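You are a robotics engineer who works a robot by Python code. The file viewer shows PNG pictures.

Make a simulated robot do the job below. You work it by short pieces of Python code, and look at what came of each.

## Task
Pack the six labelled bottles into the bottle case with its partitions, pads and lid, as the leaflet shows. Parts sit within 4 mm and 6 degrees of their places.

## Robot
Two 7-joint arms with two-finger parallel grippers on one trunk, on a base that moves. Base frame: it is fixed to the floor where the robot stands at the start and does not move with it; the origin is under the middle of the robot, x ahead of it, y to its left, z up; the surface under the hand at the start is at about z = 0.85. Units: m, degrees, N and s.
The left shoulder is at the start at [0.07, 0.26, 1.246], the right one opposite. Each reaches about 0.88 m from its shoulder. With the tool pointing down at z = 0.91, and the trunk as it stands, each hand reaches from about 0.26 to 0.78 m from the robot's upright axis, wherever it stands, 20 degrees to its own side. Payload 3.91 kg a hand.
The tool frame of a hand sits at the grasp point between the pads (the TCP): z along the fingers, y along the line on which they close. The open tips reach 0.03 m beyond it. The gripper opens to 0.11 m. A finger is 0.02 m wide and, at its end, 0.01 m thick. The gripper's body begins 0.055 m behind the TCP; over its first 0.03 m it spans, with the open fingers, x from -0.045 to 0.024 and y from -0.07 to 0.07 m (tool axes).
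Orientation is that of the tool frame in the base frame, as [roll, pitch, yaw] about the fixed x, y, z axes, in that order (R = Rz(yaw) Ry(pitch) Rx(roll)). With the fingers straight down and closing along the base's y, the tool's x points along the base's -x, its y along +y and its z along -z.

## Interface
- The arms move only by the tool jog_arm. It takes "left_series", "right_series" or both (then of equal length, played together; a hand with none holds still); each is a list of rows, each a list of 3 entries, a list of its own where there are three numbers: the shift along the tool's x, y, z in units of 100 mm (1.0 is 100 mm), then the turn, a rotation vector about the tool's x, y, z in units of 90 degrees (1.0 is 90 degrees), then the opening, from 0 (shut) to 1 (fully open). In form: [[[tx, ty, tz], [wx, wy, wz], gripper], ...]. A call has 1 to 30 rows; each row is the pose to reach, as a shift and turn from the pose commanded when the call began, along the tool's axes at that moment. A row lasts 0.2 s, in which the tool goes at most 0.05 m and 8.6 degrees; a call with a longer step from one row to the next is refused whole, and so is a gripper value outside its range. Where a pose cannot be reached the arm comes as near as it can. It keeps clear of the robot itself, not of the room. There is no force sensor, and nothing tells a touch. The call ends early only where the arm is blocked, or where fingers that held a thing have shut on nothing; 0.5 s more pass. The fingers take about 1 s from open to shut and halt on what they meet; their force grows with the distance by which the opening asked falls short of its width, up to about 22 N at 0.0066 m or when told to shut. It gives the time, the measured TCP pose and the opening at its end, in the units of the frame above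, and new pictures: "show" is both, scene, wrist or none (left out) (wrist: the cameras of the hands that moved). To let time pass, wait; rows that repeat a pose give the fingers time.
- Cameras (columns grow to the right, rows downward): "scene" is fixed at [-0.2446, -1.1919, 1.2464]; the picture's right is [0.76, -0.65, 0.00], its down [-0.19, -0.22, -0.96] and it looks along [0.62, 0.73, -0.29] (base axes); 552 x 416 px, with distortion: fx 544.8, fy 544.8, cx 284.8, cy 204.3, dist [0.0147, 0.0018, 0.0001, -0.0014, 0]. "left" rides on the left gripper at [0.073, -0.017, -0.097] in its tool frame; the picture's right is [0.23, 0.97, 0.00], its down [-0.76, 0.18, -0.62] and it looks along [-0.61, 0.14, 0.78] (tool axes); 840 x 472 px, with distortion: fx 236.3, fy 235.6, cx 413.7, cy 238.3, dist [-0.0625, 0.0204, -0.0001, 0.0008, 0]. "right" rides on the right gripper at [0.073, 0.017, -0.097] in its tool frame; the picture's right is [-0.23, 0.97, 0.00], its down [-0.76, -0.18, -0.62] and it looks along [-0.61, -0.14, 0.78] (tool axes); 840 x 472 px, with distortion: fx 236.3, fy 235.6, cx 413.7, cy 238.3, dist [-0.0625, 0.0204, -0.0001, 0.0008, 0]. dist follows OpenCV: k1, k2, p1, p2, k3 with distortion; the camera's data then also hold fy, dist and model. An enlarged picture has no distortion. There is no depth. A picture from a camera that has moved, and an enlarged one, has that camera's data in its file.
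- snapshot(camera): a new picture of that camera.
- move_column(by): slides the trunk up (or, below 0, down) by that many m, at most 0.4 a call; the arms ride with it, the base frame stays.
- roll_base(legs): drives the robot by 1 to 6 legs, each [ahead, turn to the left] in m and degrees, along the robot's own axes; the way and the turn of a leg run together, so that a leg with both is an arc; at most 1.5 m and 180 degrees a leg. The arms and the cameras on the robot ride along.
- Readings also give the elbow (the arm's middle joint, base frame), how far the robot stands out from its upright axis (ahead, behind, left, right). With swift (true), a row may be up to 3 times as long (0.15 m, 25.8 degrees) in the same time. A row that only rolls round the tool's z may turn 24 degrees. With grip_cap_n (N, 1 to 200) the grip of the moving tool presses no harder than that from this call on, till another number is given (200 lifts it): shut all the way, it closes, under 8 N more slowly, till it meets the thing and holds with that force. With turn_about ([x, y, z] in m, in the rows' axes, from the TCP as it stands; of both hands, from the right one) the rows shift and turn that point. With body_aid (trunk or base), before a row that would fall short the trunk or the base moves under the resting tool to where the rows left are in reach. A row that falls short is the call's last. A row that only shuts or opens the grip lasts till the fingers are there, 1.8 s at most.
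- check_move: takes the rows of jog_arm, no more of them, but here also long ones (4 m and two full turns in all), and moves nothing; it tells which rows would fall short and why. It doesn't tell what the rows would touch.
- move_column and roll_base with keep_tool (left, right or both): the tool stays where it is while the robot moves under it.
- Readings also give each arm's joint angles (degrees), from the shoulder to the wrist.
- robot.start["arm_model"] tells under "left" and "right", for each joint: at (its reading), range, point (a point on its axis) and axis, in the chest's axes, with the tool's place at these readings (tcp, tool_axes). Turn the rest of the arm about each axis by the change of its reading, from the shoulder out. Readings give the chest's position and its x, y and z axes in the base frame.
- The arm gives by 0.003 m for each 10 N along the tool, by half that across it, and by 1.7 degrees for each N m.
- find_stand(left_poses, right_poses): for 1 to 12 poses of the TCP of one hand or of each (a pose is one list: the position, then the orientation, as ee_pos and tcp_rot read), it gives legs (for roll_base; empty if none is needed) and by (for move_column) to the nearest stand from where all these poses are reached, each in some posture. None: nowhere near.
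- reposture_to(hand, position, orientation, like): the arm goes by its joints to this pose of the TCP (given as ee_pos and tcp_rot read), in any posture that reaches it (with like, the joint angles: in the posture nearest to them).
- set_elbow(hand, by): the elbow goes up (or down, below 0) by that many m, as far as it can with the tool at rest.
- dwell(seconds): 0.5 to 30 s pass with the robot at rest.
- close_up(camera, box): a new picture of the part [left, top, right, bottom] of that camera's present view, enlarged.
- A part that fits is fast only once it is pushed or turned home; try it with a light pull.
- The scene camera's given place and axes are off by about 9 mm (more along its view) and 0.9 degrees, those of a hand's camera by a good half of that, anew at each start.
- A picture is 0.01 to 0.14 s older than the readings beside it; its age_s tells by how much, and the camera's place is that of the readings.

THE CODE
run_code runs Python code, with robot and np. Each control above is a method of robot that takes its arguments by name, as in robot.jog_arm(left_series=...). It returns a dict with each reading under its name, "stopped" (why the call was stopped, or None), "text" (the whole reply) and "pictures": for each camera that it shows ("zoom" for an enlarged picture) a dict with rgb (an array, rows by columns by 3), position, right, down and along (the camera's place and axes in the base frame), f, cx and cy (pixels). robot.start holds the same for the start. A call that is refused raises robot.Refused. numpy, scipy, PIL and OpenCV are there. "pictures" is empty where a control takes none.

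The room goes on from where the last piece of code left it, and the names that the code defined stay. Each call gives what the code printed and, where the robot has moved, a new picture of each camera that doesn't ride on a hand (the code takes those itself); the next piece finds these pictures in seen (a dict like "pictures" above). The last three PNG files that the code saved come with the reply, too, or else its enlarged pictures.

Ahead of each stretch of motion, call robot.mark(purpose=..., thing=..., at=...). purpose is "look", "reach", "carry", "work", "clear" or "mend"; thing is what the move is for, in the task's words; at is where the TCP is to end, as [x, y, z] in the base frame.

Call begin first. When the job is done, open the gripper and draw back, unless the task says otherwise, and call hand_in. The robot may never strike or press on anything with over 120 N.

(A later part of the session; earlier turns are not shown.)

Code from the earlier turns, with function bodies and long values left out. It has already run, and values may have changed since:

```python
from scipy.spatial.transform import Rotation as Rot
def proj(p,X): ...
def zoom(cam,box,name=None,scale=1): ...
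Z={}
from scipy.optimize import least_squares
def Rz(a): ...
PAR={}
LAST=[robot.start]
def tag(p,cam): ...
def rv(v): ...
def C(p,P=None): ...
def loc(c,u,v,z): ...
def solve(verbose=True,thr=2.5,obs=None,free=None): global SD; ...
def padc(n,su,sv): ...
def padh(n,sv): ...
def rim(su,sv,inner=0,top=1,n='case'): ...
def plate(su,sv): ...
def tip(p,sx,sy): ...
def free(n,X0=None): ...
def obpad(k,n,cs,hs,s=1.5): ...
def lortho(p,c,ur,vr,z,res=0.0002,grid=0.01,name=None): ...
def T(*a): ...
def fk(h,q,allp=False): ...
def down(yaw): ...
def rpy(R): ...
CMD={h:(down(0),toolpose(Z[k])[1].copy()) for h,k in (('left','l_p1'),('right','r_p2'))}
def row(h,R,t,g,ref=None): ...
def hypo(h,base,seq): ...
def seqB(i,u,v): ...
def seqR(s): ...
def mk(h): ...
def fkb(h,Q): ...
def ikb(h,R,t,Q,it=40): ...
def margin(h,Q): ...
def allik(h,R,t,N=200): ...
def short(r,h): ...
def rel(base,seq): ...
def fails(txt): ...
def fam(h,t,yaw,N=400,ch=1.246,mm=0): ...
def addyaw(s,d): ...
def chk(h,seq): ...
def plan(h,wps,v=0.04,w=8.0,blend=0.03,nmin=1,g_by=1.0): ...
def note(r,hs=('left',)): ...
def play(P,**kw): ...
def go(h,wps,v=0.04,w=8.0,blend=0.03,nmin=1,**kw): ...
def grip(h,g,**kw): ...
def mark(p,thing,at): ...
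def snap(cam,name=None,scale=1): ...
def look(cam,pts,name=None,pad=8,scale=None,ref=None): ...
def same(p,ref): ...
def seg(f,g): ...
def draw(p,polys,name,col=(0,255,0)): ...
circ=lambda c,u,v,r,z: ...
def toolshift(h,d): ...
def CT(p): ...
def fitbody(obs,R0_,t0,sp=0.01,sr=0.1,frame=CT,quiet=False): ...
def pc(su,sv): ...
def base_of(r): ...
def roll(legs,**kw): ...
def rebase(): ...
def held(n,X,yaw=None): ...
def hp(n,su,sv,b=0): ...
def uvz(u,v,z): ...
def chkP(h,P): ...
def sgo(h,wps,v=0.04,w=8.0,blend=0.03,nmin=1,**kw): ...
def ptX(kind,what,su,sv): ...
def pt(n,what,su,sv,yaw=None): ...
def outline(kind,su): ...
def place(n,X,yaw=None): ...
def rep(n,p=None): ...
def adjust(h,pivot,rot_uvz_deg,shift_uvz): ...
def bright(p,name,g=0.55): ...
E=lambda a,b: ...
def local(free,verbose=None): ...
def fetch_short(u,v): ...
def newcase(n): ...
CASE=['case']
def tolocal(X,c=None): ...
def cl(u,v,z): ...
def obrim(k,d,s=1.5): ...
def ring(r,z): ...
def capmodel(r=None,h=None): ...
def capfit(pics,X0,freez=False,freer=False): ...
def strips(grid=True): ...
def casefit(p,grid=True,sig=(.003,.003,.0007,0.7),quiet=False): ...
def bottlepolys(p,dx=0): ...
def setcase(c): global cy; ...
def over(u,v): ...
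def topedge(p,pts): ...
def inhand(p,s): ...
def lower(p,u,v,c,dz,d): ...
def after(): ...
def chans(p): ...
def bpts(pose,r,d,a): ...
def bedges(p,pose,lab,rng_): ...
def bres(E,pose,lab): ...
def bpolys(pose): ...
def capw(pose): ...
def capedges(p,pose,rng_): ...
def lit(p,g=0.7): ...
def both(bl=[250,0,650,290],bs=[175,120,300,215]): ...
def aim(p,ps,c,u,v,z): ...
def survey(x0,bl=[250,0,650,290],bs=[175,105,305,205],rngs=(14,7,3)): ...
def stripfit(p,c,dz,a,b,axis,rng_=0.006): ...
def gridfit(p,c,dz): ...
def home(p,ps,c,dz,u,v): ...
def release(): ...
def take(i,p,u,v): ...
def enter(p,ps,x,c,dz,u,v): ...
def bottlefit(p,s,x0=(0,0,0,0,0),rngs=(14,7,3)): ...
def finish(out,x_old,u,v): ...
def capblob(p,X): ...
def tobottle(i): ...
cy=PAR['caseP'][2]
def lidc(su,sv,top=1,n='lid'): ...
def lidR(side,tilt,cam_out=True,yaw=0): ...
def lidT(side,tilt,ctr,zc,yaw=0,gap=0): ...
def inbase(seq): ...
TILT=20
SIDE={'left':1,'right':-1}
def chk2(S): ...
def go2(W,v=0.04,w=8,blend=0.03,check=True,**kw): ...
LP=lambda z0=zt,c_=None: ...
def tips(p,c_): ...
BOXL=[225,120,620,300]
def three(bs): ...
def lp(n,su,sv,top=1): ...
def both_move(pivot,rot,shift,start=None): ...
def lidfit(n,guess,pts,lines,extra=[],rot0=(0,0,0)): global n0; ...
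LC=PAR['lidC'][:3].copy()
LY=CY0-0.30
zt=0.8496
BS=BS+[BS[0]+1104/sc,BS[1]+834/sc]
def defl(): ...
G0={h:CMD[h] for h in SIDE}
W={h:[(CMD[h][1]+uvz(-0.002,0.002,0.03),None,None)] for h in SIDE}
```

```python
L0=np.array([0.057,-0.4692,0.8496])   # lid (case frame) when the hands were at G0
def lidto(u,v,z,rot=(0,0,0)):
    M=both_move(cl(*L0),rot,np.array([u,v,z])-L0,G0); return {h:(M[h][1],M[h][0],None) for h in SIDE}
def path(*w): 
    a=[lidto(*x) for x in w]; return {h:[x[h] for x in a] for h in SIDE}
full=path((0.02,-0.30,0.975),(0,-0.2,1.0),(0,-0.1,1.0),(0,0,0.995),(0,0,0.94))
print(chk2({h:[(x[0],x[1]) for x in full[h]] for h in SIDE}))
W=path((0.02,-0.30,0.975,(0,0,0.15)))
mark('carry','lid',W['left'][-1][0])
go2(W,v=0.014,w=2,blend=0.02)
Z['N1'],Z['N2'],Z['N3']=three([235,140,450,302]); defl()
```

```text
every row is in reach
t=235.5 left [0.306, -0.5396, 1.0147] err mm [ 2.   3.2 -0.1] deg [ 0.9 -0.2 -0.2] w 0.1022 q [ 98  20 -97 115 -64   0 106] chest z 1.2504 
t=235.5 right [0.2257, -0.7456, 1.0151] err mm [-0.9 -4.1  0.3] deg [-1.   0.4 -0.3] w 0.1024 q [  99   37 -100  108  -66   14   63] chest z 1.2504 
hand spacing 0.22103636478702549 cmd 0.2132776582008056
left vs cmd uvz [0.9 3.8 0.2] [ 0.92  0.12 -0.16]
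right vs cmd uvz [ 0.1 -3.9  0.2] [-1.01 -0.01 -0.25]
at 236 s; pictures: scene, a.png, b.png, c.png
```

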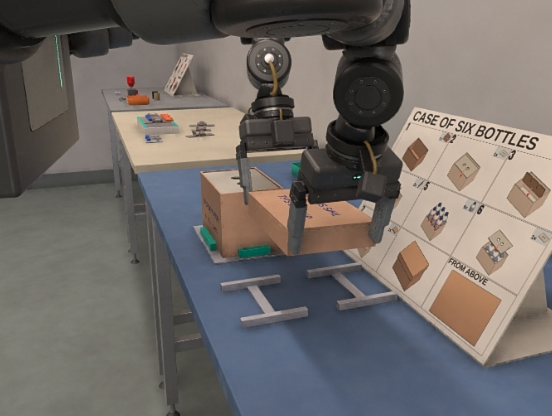

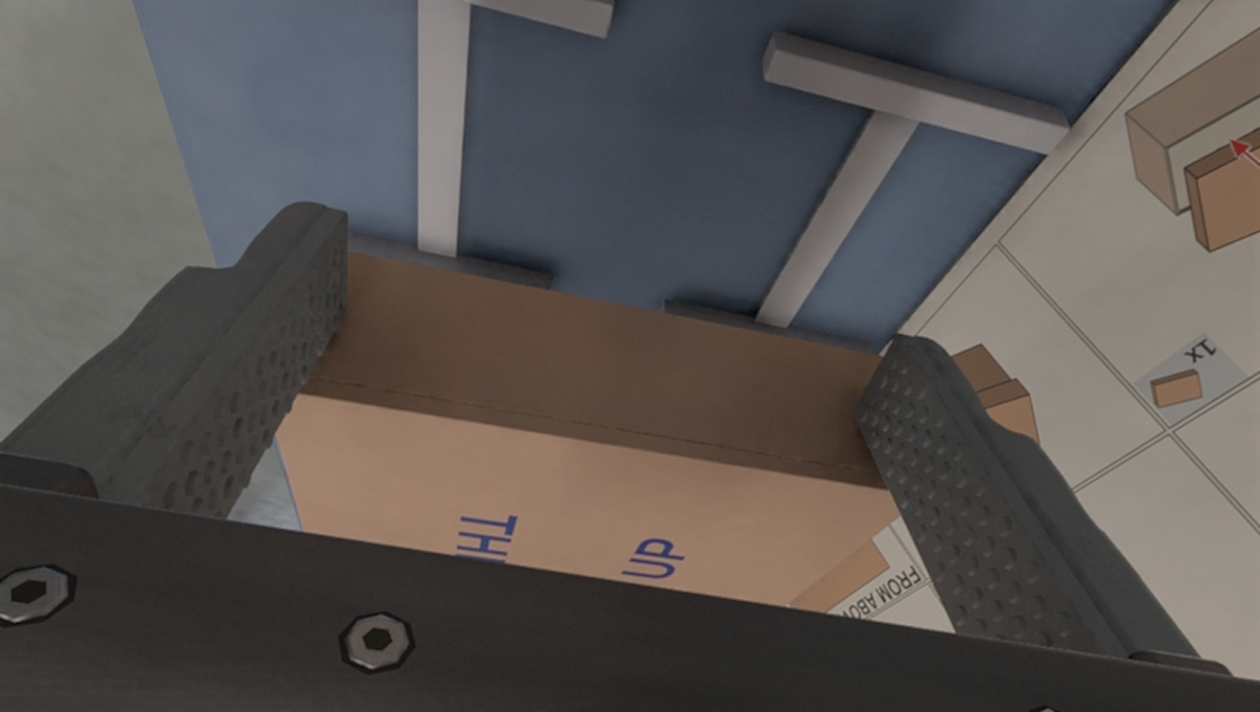

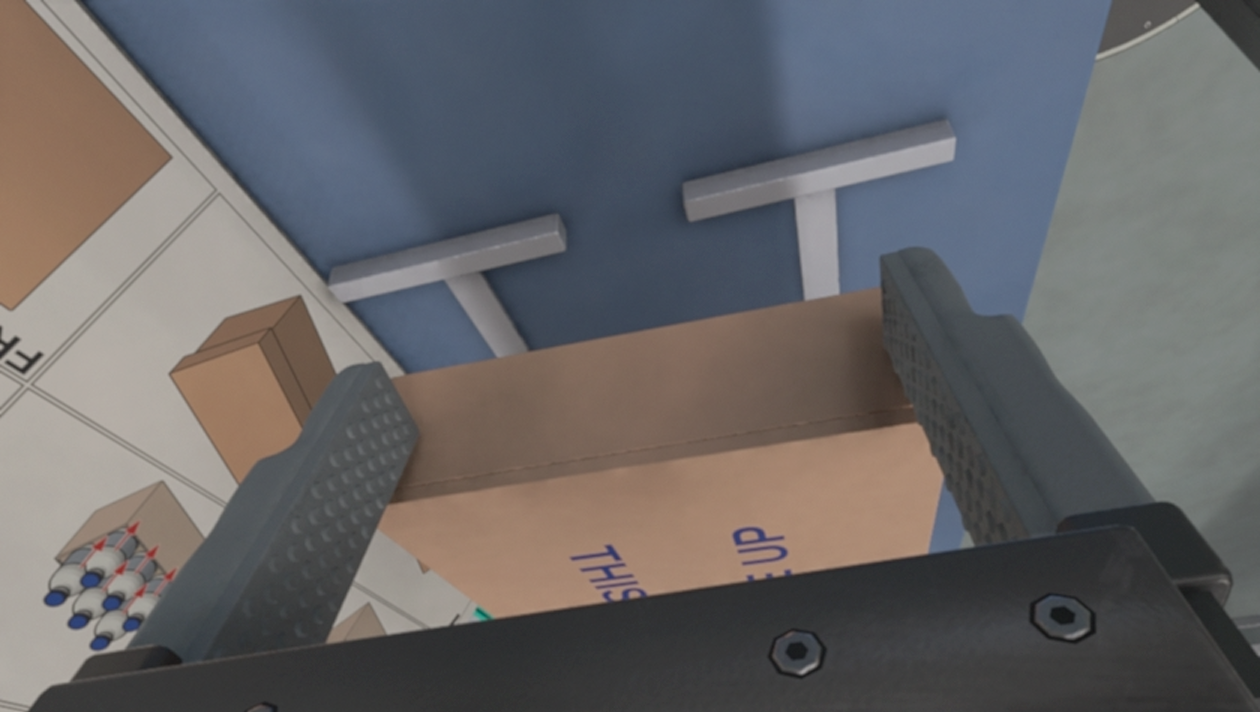

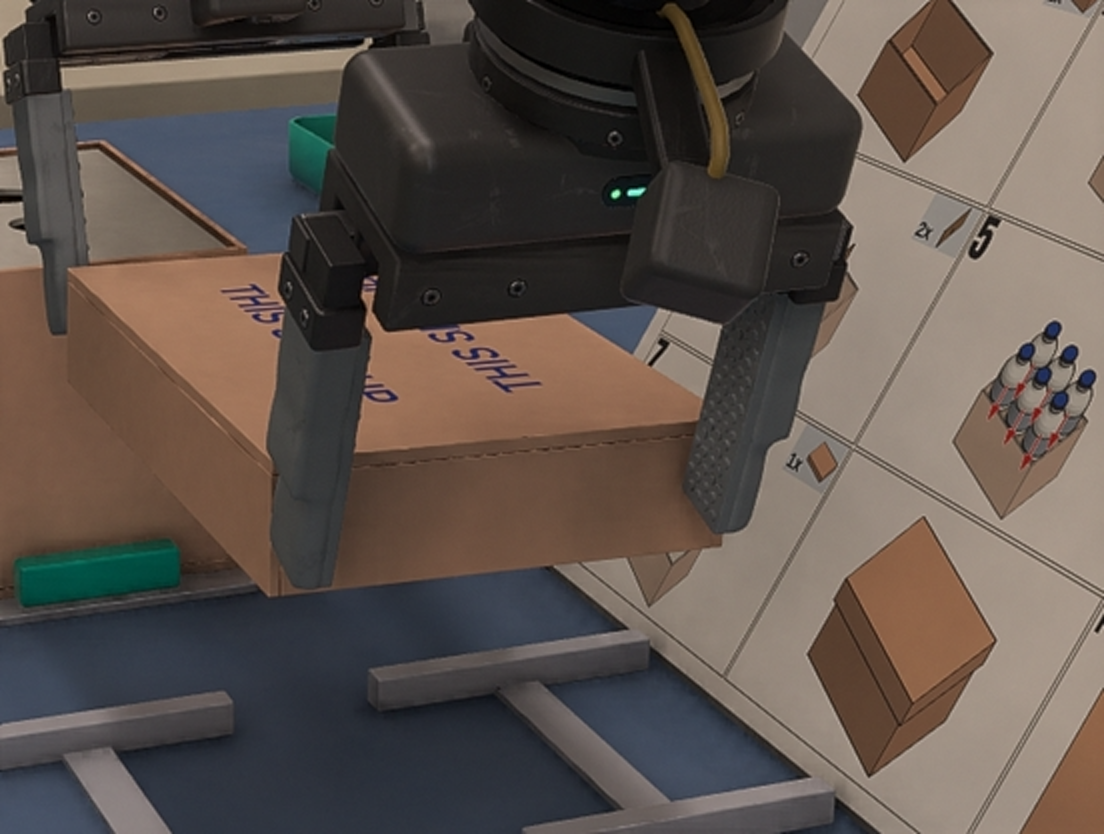

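```python
def two(n,guess,k1,k2,k3,l,r,s,**kw):
    lidfit(n,guess,{k1:{},k2:{},k3:s},
     [(k1,(-1,1,0),(1,1,0),l[0]),(k1,(-1,1),(1,1),l[1]),(k1,(-1,1),(-1,-1),l[2]),(k1,(1,1),(1,-1),l[3]),
      (k2,(-1,-1,0),(1,-1,0),r[0]),(k2,(-1,-1),(1,-1),r[1]),(k2,(-1,-1),(-1,1),r[2]),(k2,(1,-1),(1,1),r[3])],**kw)
two('lidF',cl(0.02,-0.3,0.973),'N1','N2','N3',
 [[(349,251),(880,355)],[(299,393),(885,488)],[(280,435),(302,528)],[(896,520),(790,604)]],
 [[(394,378),(879,287)],[(390,504),(918,422)],[(941,485),(929,552)],[(383,536),(470,602)]],
 {(-1,1):(68,268),(-1,1,0):(69,381),(-1,-1,0):(270,596),(1,-1,0):(721,545)})
print(LAST[0]['text'])
```

```text
rms 0.7327837048687985
lidF uvz [ 0.0201 -0.2998  0.9733] rot about u,v,z [-0.2564  1.3958 -0.4552]
left tips in lid mm [[52.9, 92.0, 17.8], [-57.2, 91.7, 15.4]] vs cmd [ 0.5  4.1 -0.2] [ 0.93  0.11 -0.17]
right tips in lid mm [[-57.2, -91.1, 14.4], [53.2, -91.0, 17.1]] vs cmd [-0.5 -4.  -0.2] [-1.02  0.   -0.25]
t: 235.5
left_ee_pos: [0.306, -0.5396, 1.0147]
left_tcp_rot: [-179.8, 19.1, 68.6]
left_gripper_width: 0.1022
left_joint angles: [97.5, 19.5, -97.3, 114.7, -64.4, -0.5, 105.6]
left_elbow: [0.4471, -0.2544, 1.294]
right_ee_pos: [0.2257, -0.7456, 1.0151]
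right_tcp_rot: [180.0, 18.9, -111.6]
right_gripper_width: 0.1024
right_joint angles: [98.8, 37.1, -100.3, 107.8, -66.2, 14.1, 63.4]
right_elbow: [-0.0214, -0.9313, 1.2949]
left joints allow a turn about the tool's z of: [280.0, -70.0]
right joints allow a turn about the tool's z of: [110.0, -240.0]
trunk travel left (down, up): [-0.756, 0.184]
robot x, y, heading: [-0.1088, -0.333, -31.5]
stands out: [0.57, 0.284, 0.419, 0.534]
chest position: [-0.1072, -0.3332, 1.2504]
chest axes: [[0.8533, -0.5215, -0.0003], [0.5215, 0.8533, 0.0], [0.0002, -0.0002, 1.0]]
at 236 s; pictures: none, as the robot has not moved
```

```python
for h,sd in SIDE.items():
    R,t=G0[h]; piv=t+R@[-0.01,0,0.03]; dR=Rz(-sd*0.25); G0[h]=(dR@R,piv+dR@(t-piv)+uvz(0,-sd*0.0004,0))
W=path((0.005,-0.215,1.0,(0.1,-0.9,0.3)),(0,-0.06,1.0,(0.2,-1.5,0.5)),(0,0,0.994,(0.25,-1.7,0.55)))
mark('carry','lid',W['left'][-1][0])
go2(W,v=0.012,w=2,blend=0.02)
BC=[175,120,315,225]
Z['O1'],Z['O2'],Z['O3']=three(BC); defl()
```

```text
t=241.3 left [0.3925, -0.2516, 1.0352] err mm [0.8 4.  1. ] deg [0.9 0.1 0.4] w 0.1022 q [104  70 -98 135 -71  10  78] chest z 1.2505 
t=241.3 right [0.3148, -0.4591, 1.0338] err mm [-1.1 -5.   0.6] deg [-1.1  0.5 -0.1] w 0.1024 q [ 99  -3 -94  98 -65   6  93] chest z 1.2505 
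hand spacing 0.22148603180589815 cmd 0.2124772949572511
left vs cmd uvz [-0.3  4.   0.9] [0.77 0.45 0.4 ]
right vs cmd uvz [ 0.9 -5.  -0.5] [-1.28  0.1  -0.15]
at 241 s; pictures: scene, a.png, b.png, c.png
```

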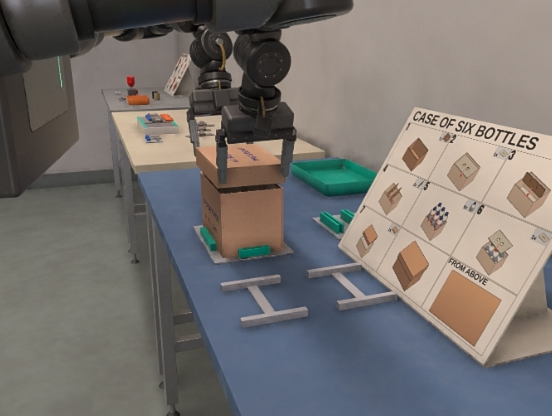

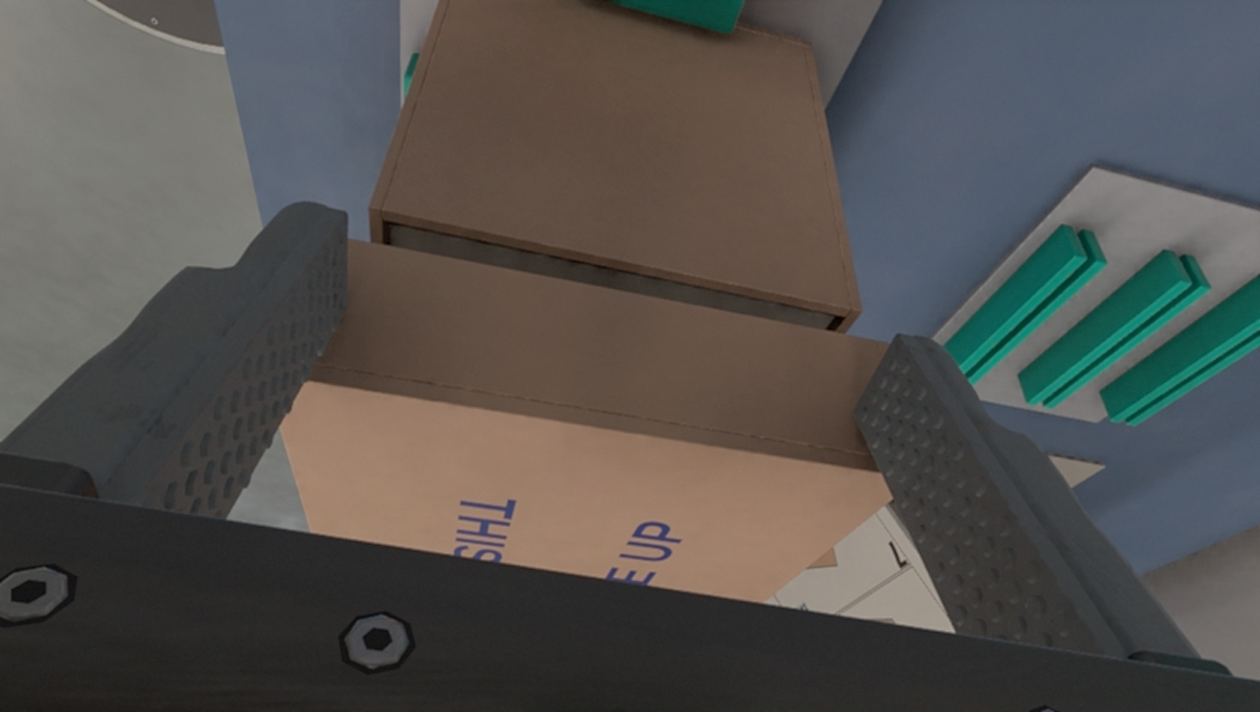

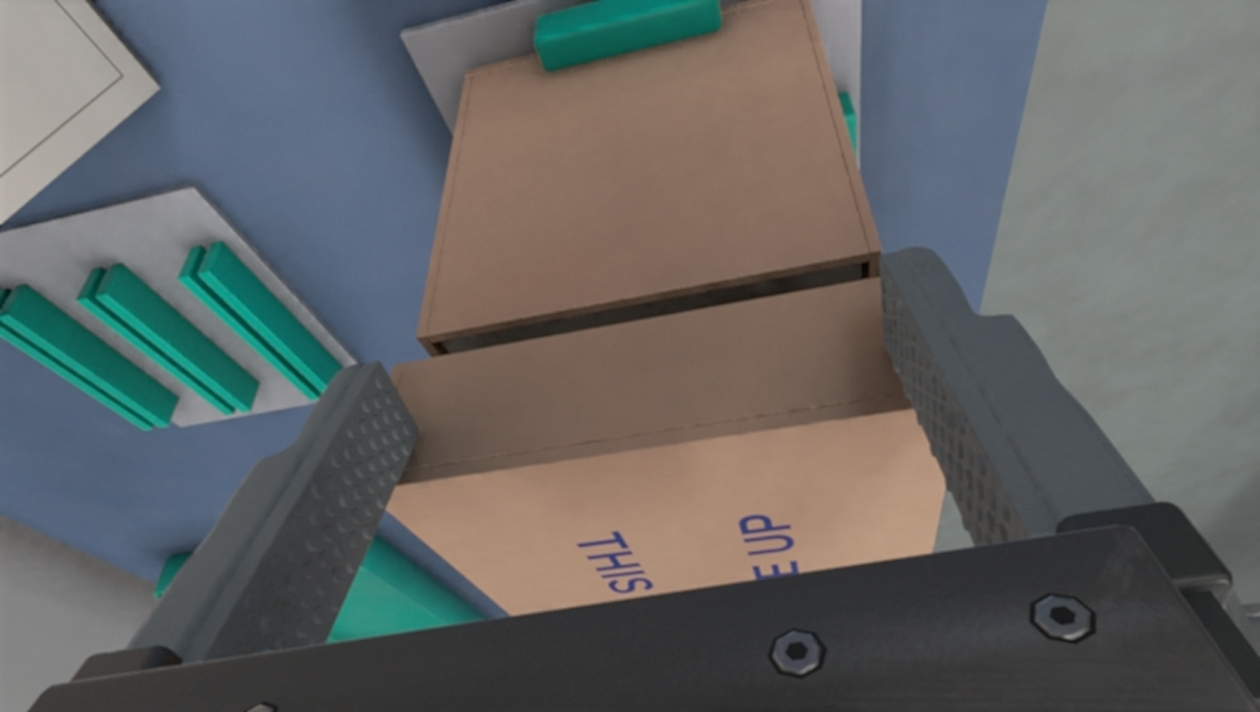

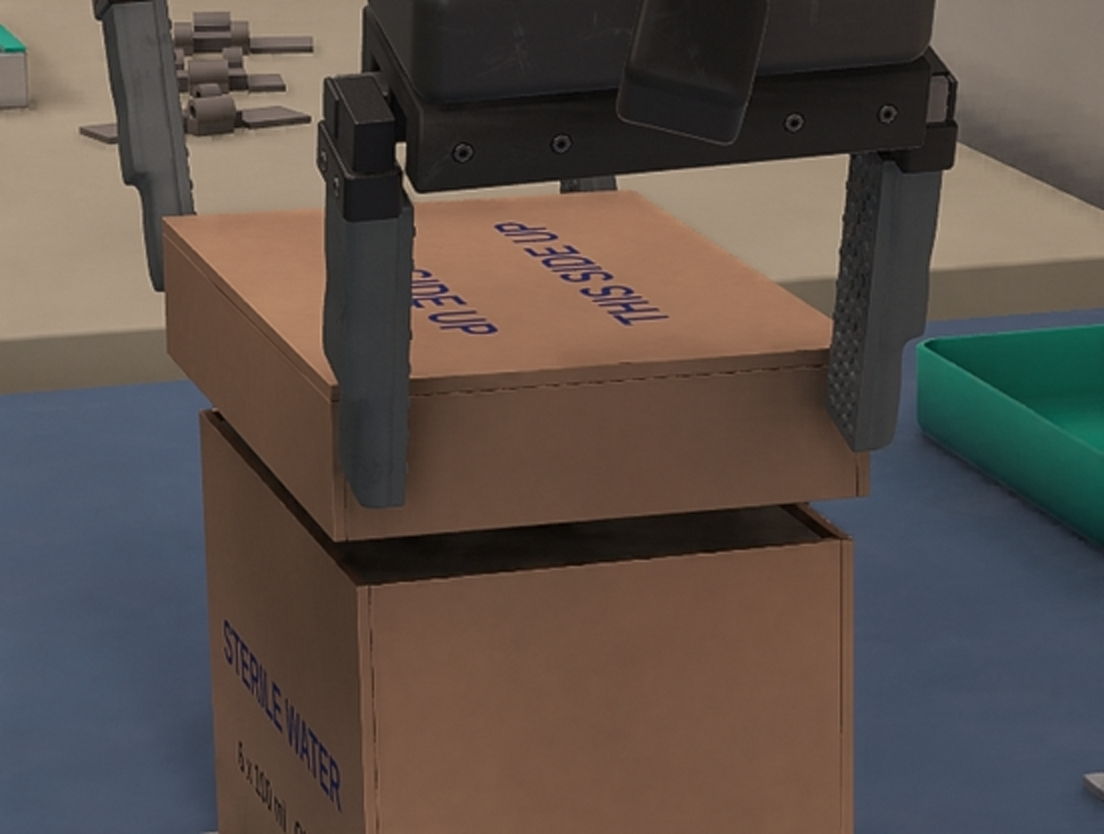

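```python
def relfit(obs,x0,show=True,dims=True):
    """obs: {key:[(what, cornerA, cornerB|None, uv)]}; what 'L' lid (su,sv,top) or 'C' case (su,sv,top). All in the case frame."""
    ks=list(obs); Q={k:C(Z[k]) for k in ks}; c=PAR[CASE[0]]
    cD=PAR['caseD']; lD=PAR['lidD']; zr=0.9755
    sg=np.r_[[.02]*3,[5]*3,np.tile([.0012]*3+[.25]*3,len(ks)),[.0004 if dims else 1e-6]*5]
    def pt(w,a,x):
        d=x[-5:]
        if w=='L': return x[:3]+rv(np.radians(x[3:6]))@[a[0]*(lD[1]+d[1])/2,a[1]*(lD[0]+d[0])/2,a[2]*(lD[2]+d[2])]
        return np.array([a[0]*(cD[1]+d[4])/2,a[1]*(cD[0]+d[3])/2,zr-(1-a[2])*cD[2]])
    def pr(i,X,x):
        e=x[6+6*i:12+6*i]; o=np.array([0,{'left':.09,'right':-.09,'scene':0}[Z[ks[i]]['cam']],zr]); X=(np.array(X).reshape(-1,3)-o)@rv(np.radians(e[3:])).T+o+e[:3]
        return proj(Q[ks[i]],X@Rz(c[2]).T+[c[0],c[1],0])
    mu=np.zeros(len(sg)); mu[:3]=x0
    def res(y,parts=False):
        x=mu+y*sg; out=[y]
        for i,k in enumerate(ks):
            for w,a,b,uv in obs[k]:
                if b is None: out.append(pr(i,pt(w,a,x),x)[0]-uv)
                else:
                    U=pr(i,[pt(w,a,x),pt(w,b,x)],x); d=U[1]-U[0]; n=np.array([-d[1],d[0]])/np.linalg.norm(d); out.append((np.array(uv,float).reshape(-1,2)-U[0])@n)
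        return out if parts else np.concatenate(out)
    r=least_squares(res,np.zeros(len(sg)),loss='soft_l1',f_scale=2); x=mu+r.x*sg; sd=np.sqrt(np.diag(np.linalg.inv(r.jac.T@r.jac)))*sg
    e=np.concatenate(res(r.x,True)[1:]); print('rms px %.2f max %.1f'%(np.sqrt((e**2).mean()),np.abs(e).max()))
    print('lid u,v,z-zrim mm',np.round((x[:3]-[0,0,zr])*1000,2),'+-',np.round(sd[:3]*1000,2),'rot',np.round(x[3:6],2),'+-',np.round(sd[3:6],2))
    print('dims lid',np.round((lD+x[-5:-2])*1000,1),'case',np.round((cD[:2]+x[-2:])*1000,1))
    for i,k in enumerate(ks):
        print(k,np.round(x[6+6*i:9+6*i]*1000,1),np.round(x[9+6*i:12+6*i],2))
        if Z[k]['cam']!='scene': print('   tips in lid',np.round((tips(Z[k],c)-x[6+6*i:9+6*i]-x[:3])@rv(np.radians(x[3:6]))*1000,1).tolist())
    return x
def LL(b,t,n,f,s): return [('L',(-1,s,0),(1,s,0),b),('L',(-1,s,1),(1,s,1),t),('L',(-1,s,1),(-1,-s,1),n),('L',(1,s,1),(1,-s,1),f)]
def PP(w,d): return [(w,k,None,np.array(v,float)) for k,v in d.items()]
xo=relfit({'O1':LL([(349,238),(888,343)],[(308,380),(880,473)],[(282,428),(310,530)],[(890,500),(762,601)],1)+PP('C',{(-1,1,1):(369,207),(1,1,1):(861,311),(1,1,0):(811,44)})+[('C',(-1,1,1),(-1,1,0),[(437,2)])],
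 'O2':LL([(878,277)],[(399,486),(910,409)],[(944,490),(933,551)],[(389,513),(510,614)],-1)+PP('L',{(1,-1,0):(397,365)})+PP('C',{(1,-1,1):(418,339),(-1,-1,1):(881,251),(1,-1,0):(466,72)}),
 'O3':PP('L',{(-1,1,1):(163,217),(1,1,1):(634,191),(-1,1,0):(167,352),(-1,-1,1):(331,386),(-1,-1,0):(334,541),(1,-1,0):(869,494)})+PP('C',{(-1,1,1):(199,411),(-1,-1,1):(358,587),(1,-1,1):(853,540)})},[0,0,0.99])
```

```text
rms px 0.87 max 3.1
lid u,v,z-zrim mm [-2.04  0.35 13.19] +- [0.14 0.28 0.19] rot [0.86 0.53 0.24] +- [0.1  0.11 0.08]
dims lid [184.2 126.2  35.5] case [175.4 117.7]
O1 [ 0.7 -0.8 -0.6] [ 0.02 -0.   -0.13]
   tips in lid [[53.8, 92.5, 22.2], [-56.3, 92.2, 18.8]]
O2 [0.6 0.6 0.1] [-0.07 -0.17  0.08]
   tips in lid [[-55.0, -92.3, 18.2], [55.4, -91.9, 22.3]]
O3 [ 0.1  0.1 -0.2] [-0.02  0.07  0.07]
at 241 s; pictures: none, as the robot has not moved
```

```python
def fix(x,dz,v=0.005,k=1.0):
    M=both_move(cl(*x[:3]),-k*x[3:6],[-k*x[0],-k*x[1],dz]); W={h:[(M[h][1],M[h][0],None)] for h in SIDE}
    mark('carry','lid',W['left'][-1][0]); go2(W,v=v,w=1,blend=0.002)
fix(xo,-0.0095)
Z['P1'],Z['P2'],Z['P3']=three(BC); defl()
```

```text
t=242.5 left [0.3945, -0.252, 1.0236] err mm [0.8 4.1 0.5] deg [ 1.2 -0.2  0.3] w 0.1022 q [102  71 -98 135 -70   8  76] chest z 1.2505 
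t=242.5 right [0.3162, -0.4584, 1.0247] err mm [-0.9 -4.1 -0.6] deg [-1.   0.3 -0.2] w 0.1024 q [ 98  -4 -95  98 -65   4  93] chest z 1.2505 
hand spacing 0.22078987817137055 cmd 0.21247729495725112
left vs cmd uvz [-1.   3.8  0.8] [1.13 0.21 0.28]
right vs cmd uvz [ 0.7 -4.6 -1. ] [-0.96 -0.11 -0.21]
at 242 s; pictures: scene, a.png, b.png, c.png
```

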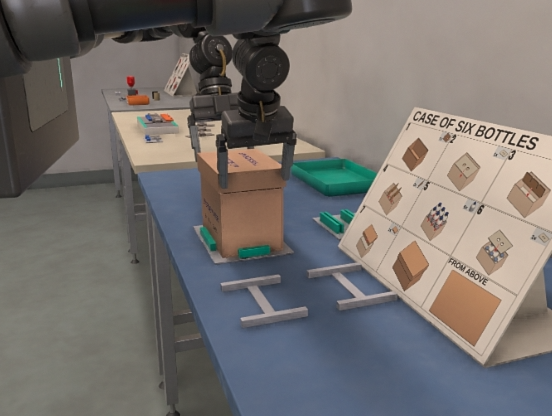

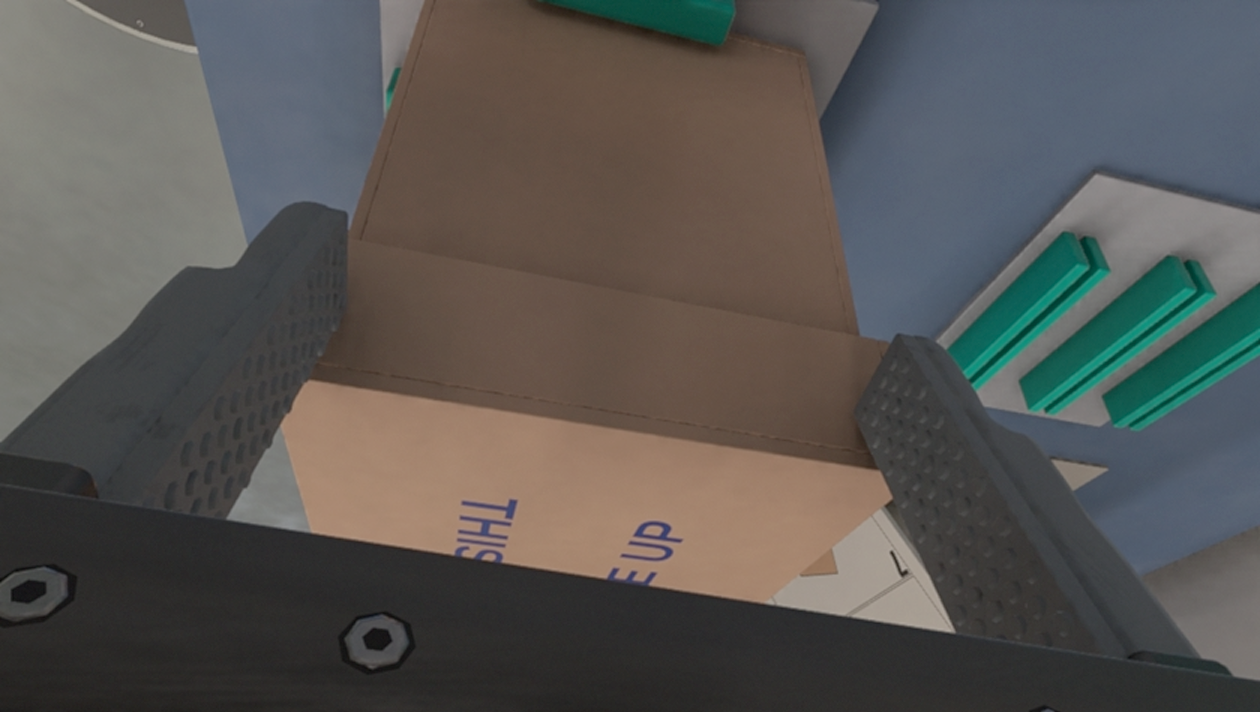

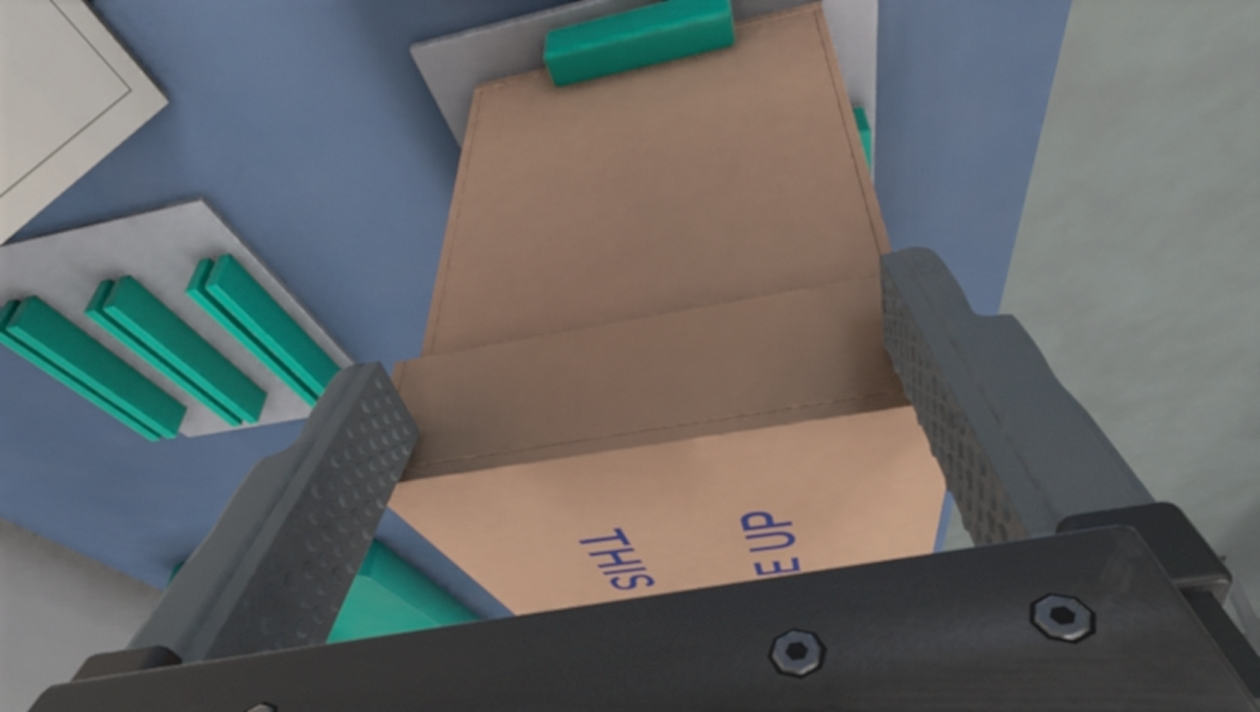

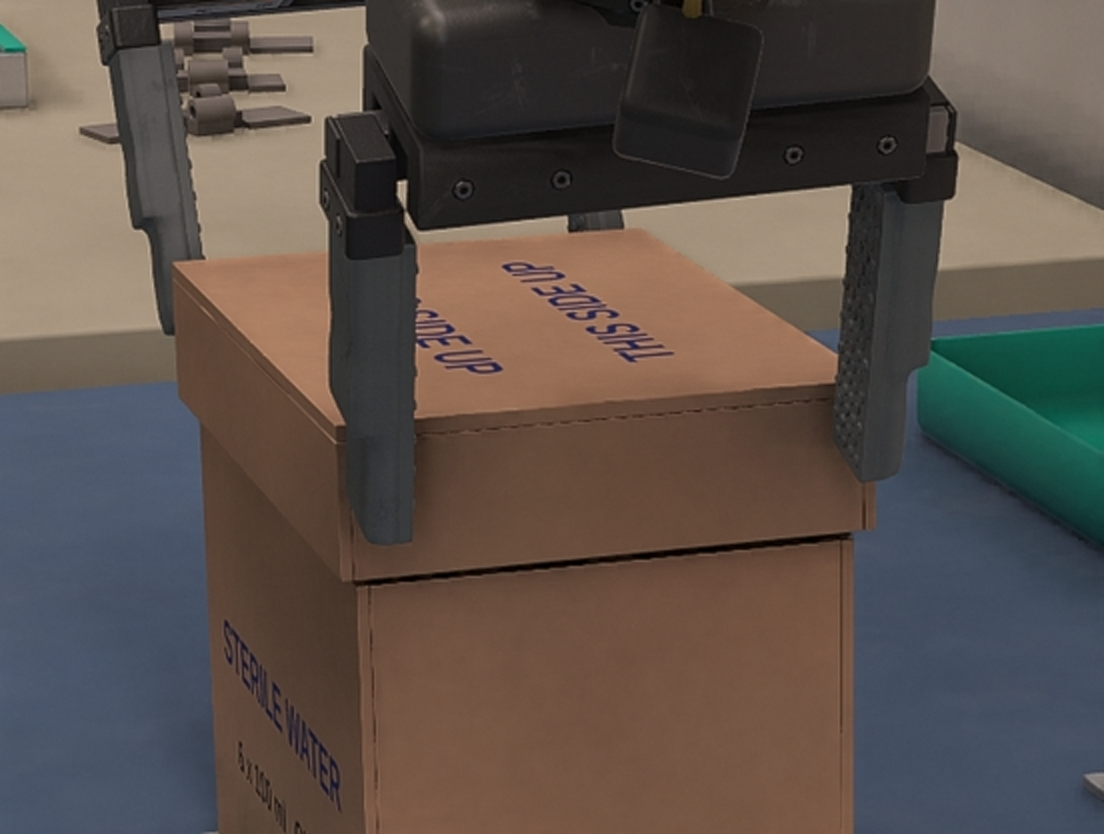

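```python
RIMS=PP('C',{(-1,1,1):(199,411),(-1,-1,1):(358,587),(1,-1,1):(853,540)})
xp=relfit({'P1':LL([(349,237),(888,342)],[(309,379),(879,471)],[(283,428),(311,530)],[(890,500),(762,601)],1)+PP('C',{(1,1,0):(805,54)})+[('C',(-1,1,1),(-1,1,0),[(424,2),(350,233)]),('C',(1,1,1),(1,1,0),[(859,333)])],
 'P2':LL([(878,275)],[(401,482),(909,405)],[(945,490),(934,551)],[(391,509),(515,614)],-1)+PP('L',{(1,-1,0):(399,362)})+PP('C',{(-1,-1,0):(822,2),(1,-1,0):(476,86)})+[('C',(-1,-1,1),(-1,-1,0),[(891,250)]),('C',(1,-1,1),(1,-1,0),[(421,355)])],
 'P3':PP('L',{(-1,1,1):(173,263),(1,1,1):(641,229),(-1,1,0):(178,397),(-1,-1,1):(335,427),(-1,-1,0):(341,581),(1,-1,0):(876,528)})+RIMS},[0,0,0.98])
```

```text
rms px 0.81 max 3.3
lid u,v,z-zrim mm [-0.25  0.57  3.05] +- [0.14 0.34 0.21] rot [ 0.09 -0.19 -0.01] +- [0.11 0.11 0.09]
dims lid [184.2 126.2  35.5] case [175.4 117.9]
P1 [ 0.6 -1.3 -0.4] [ 0.08  0.02 -0.26]
   tips in lid [[53.5, 92.2, 22.5], [-56.6, 92.1, 18.9]]
P2 [ 0.3  0.5 -0.2] [ 0.15 -0.01  0.15]
   tips in lid [[-54.5, -92.1, 18.8], [55.8, -91.8, 23.0]]
P3 [ 0.2 -0.1 -0.1] [-0.07  0.07 -0.01]
at 242 s; pictures: none, as the robot has not moved
```

```python
fix(xp,-0.008,v=0.003,k=0.8)
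Z['Q1'],Z['Q2'],Z['Q3']=three(BC); defl()
```

```text
t=244.0 left [0.3944, -0.253, 1.0148] err mm [ 0.6  3.6 -0.1] deg [ 1.  -0.3  0.4] w 0.1022 q [100  70 -99 134 -69   6  76] chest z 1.2505 
t=244.0 right [0.3161, -0.4593, 1.0175] err mm [-1.2 -4.5  0. ] deg [-1.   0.2 -0.1] w 0.1024 q [ 97  -4 -96  98 -65   3  92] chest z 1.2505 
hand spacing 0.21980308589914904 cmd 0.21247729495725115
left vs cmd uvz [-1.1  2.9  0. ] [1.09 0.13 0.46]
right vs cmd uvz [ 0.2 -4.4 -0. ] [-0.94 -0.21 -0.18]
at 244 s; pictures: scene, a.png, b.png, c.png
```

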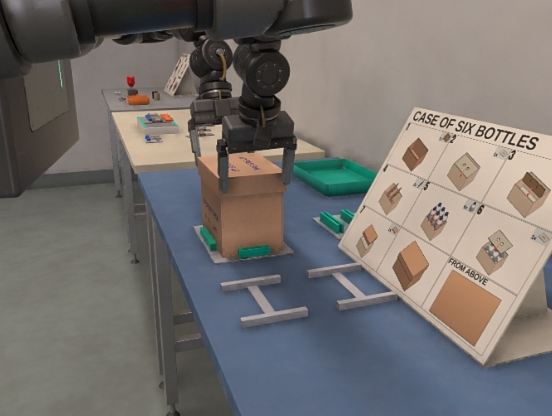

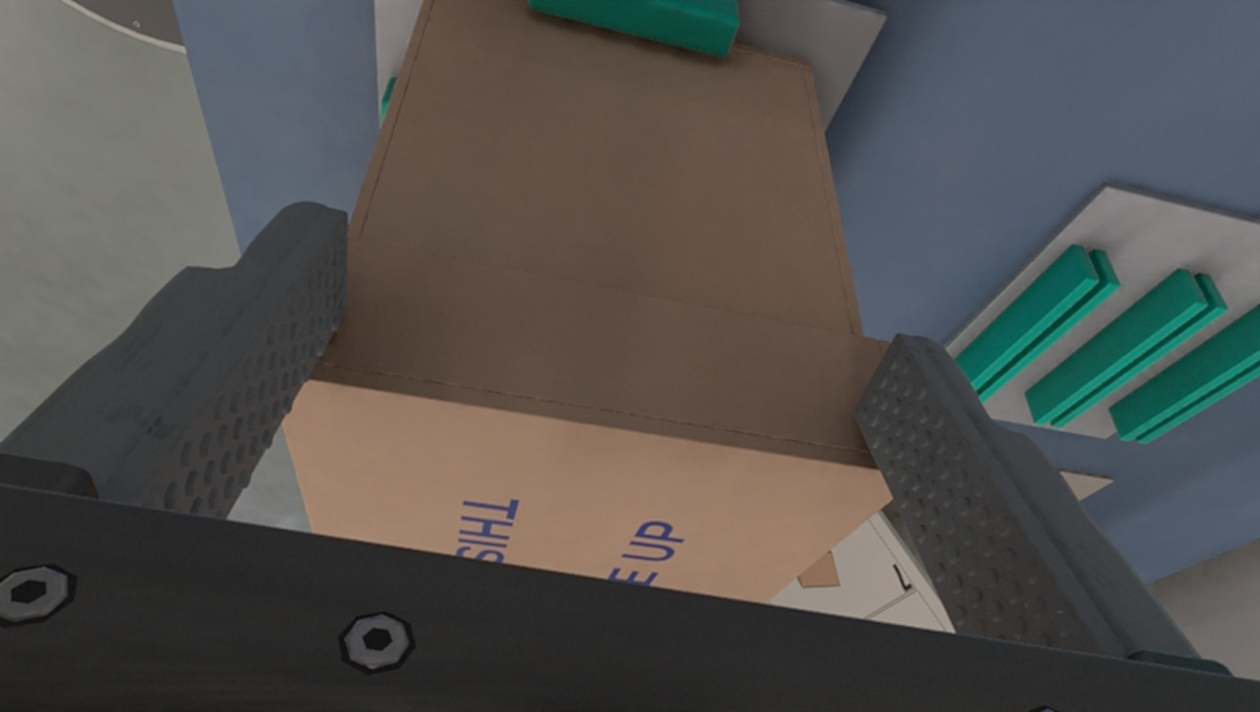

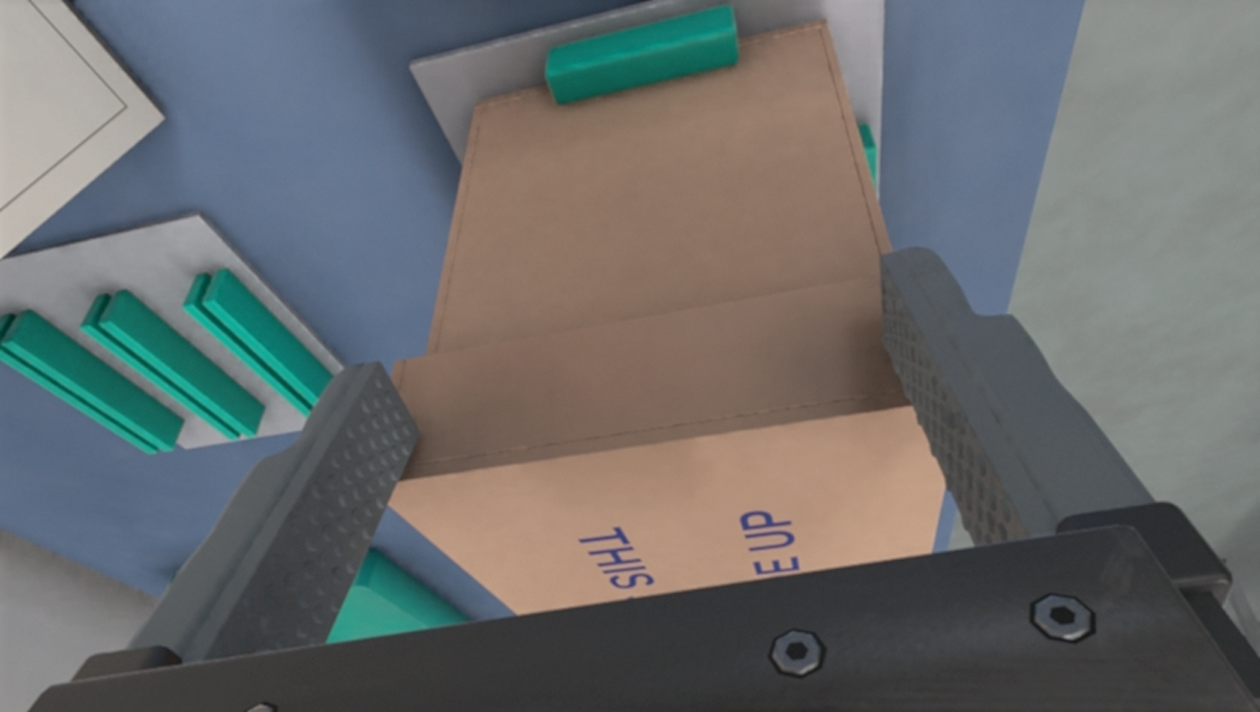

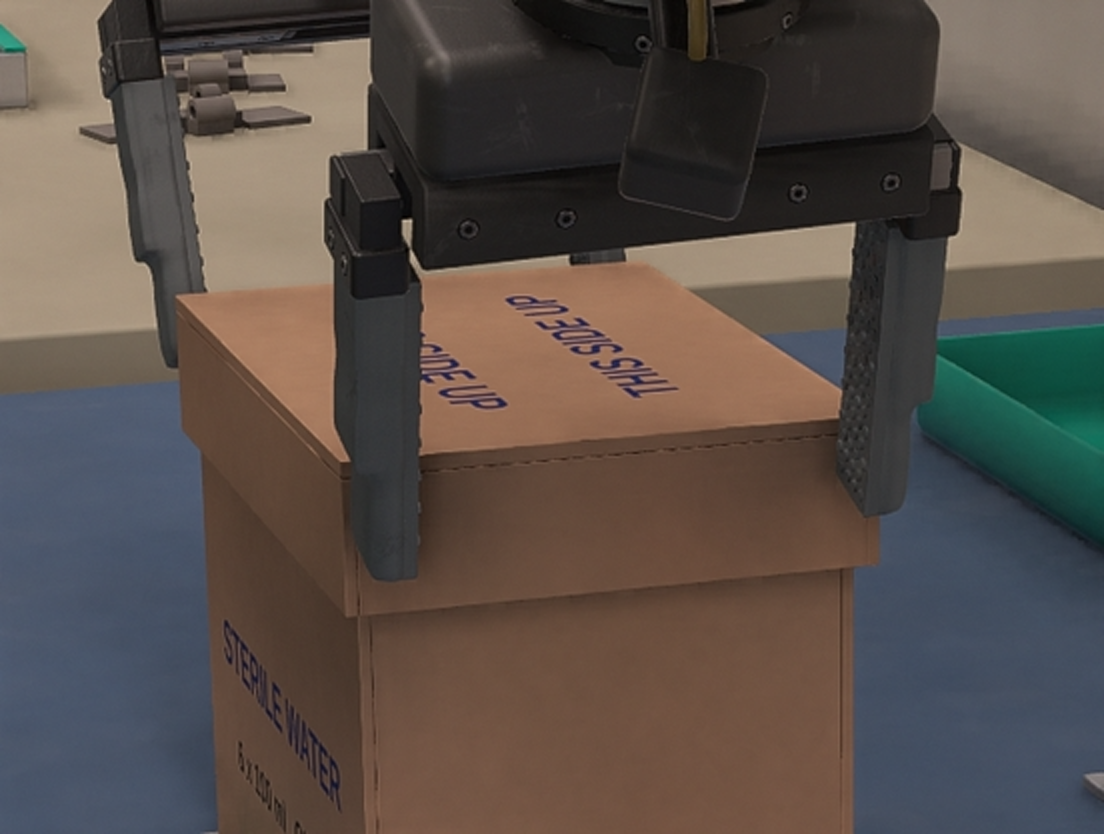

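```python
W={h:[(CMD[h][1]+uvz(-0.0002,0,-0.031),None,None)] for h in SIDE}
mark('work','lid',W['left'][-1][0]); go2(W,v=0.005,w=1,blend=0.002)
Z['R1'],Z['R2'],Z['R3']=three(BC); defl()
```

```text
t=245.9 left [0.3945, -0.2524, 0.9848] err mm [0.8 4.1 0.9] deg [ 1.2 -0.4  0.4] w 0.1022 q [  95   70 -100  133  -66    2   72] chest z 1.2505 
t=245.9 right [0.316, -0.4604, 0.9844] err mm [-1.1 -5.7 -2.1] deg [-1.   0.2 -0.1] w 0.1024 q [ 94  -4 -98  97 -63   0  91] chest z 1.2505 
hand spacing 0.22165536189907895 cmd 0.21247729495725115
left vs cmd uvz [-0.9  3.9  0.7] [1.2  0.04 0.41]
right vs cmd uvz [ 0.7 -5.3 -1.6] [-0.92 -0.19 -0.12]
at 246 s; pictures: scene, a.png, b.png, c.png
```

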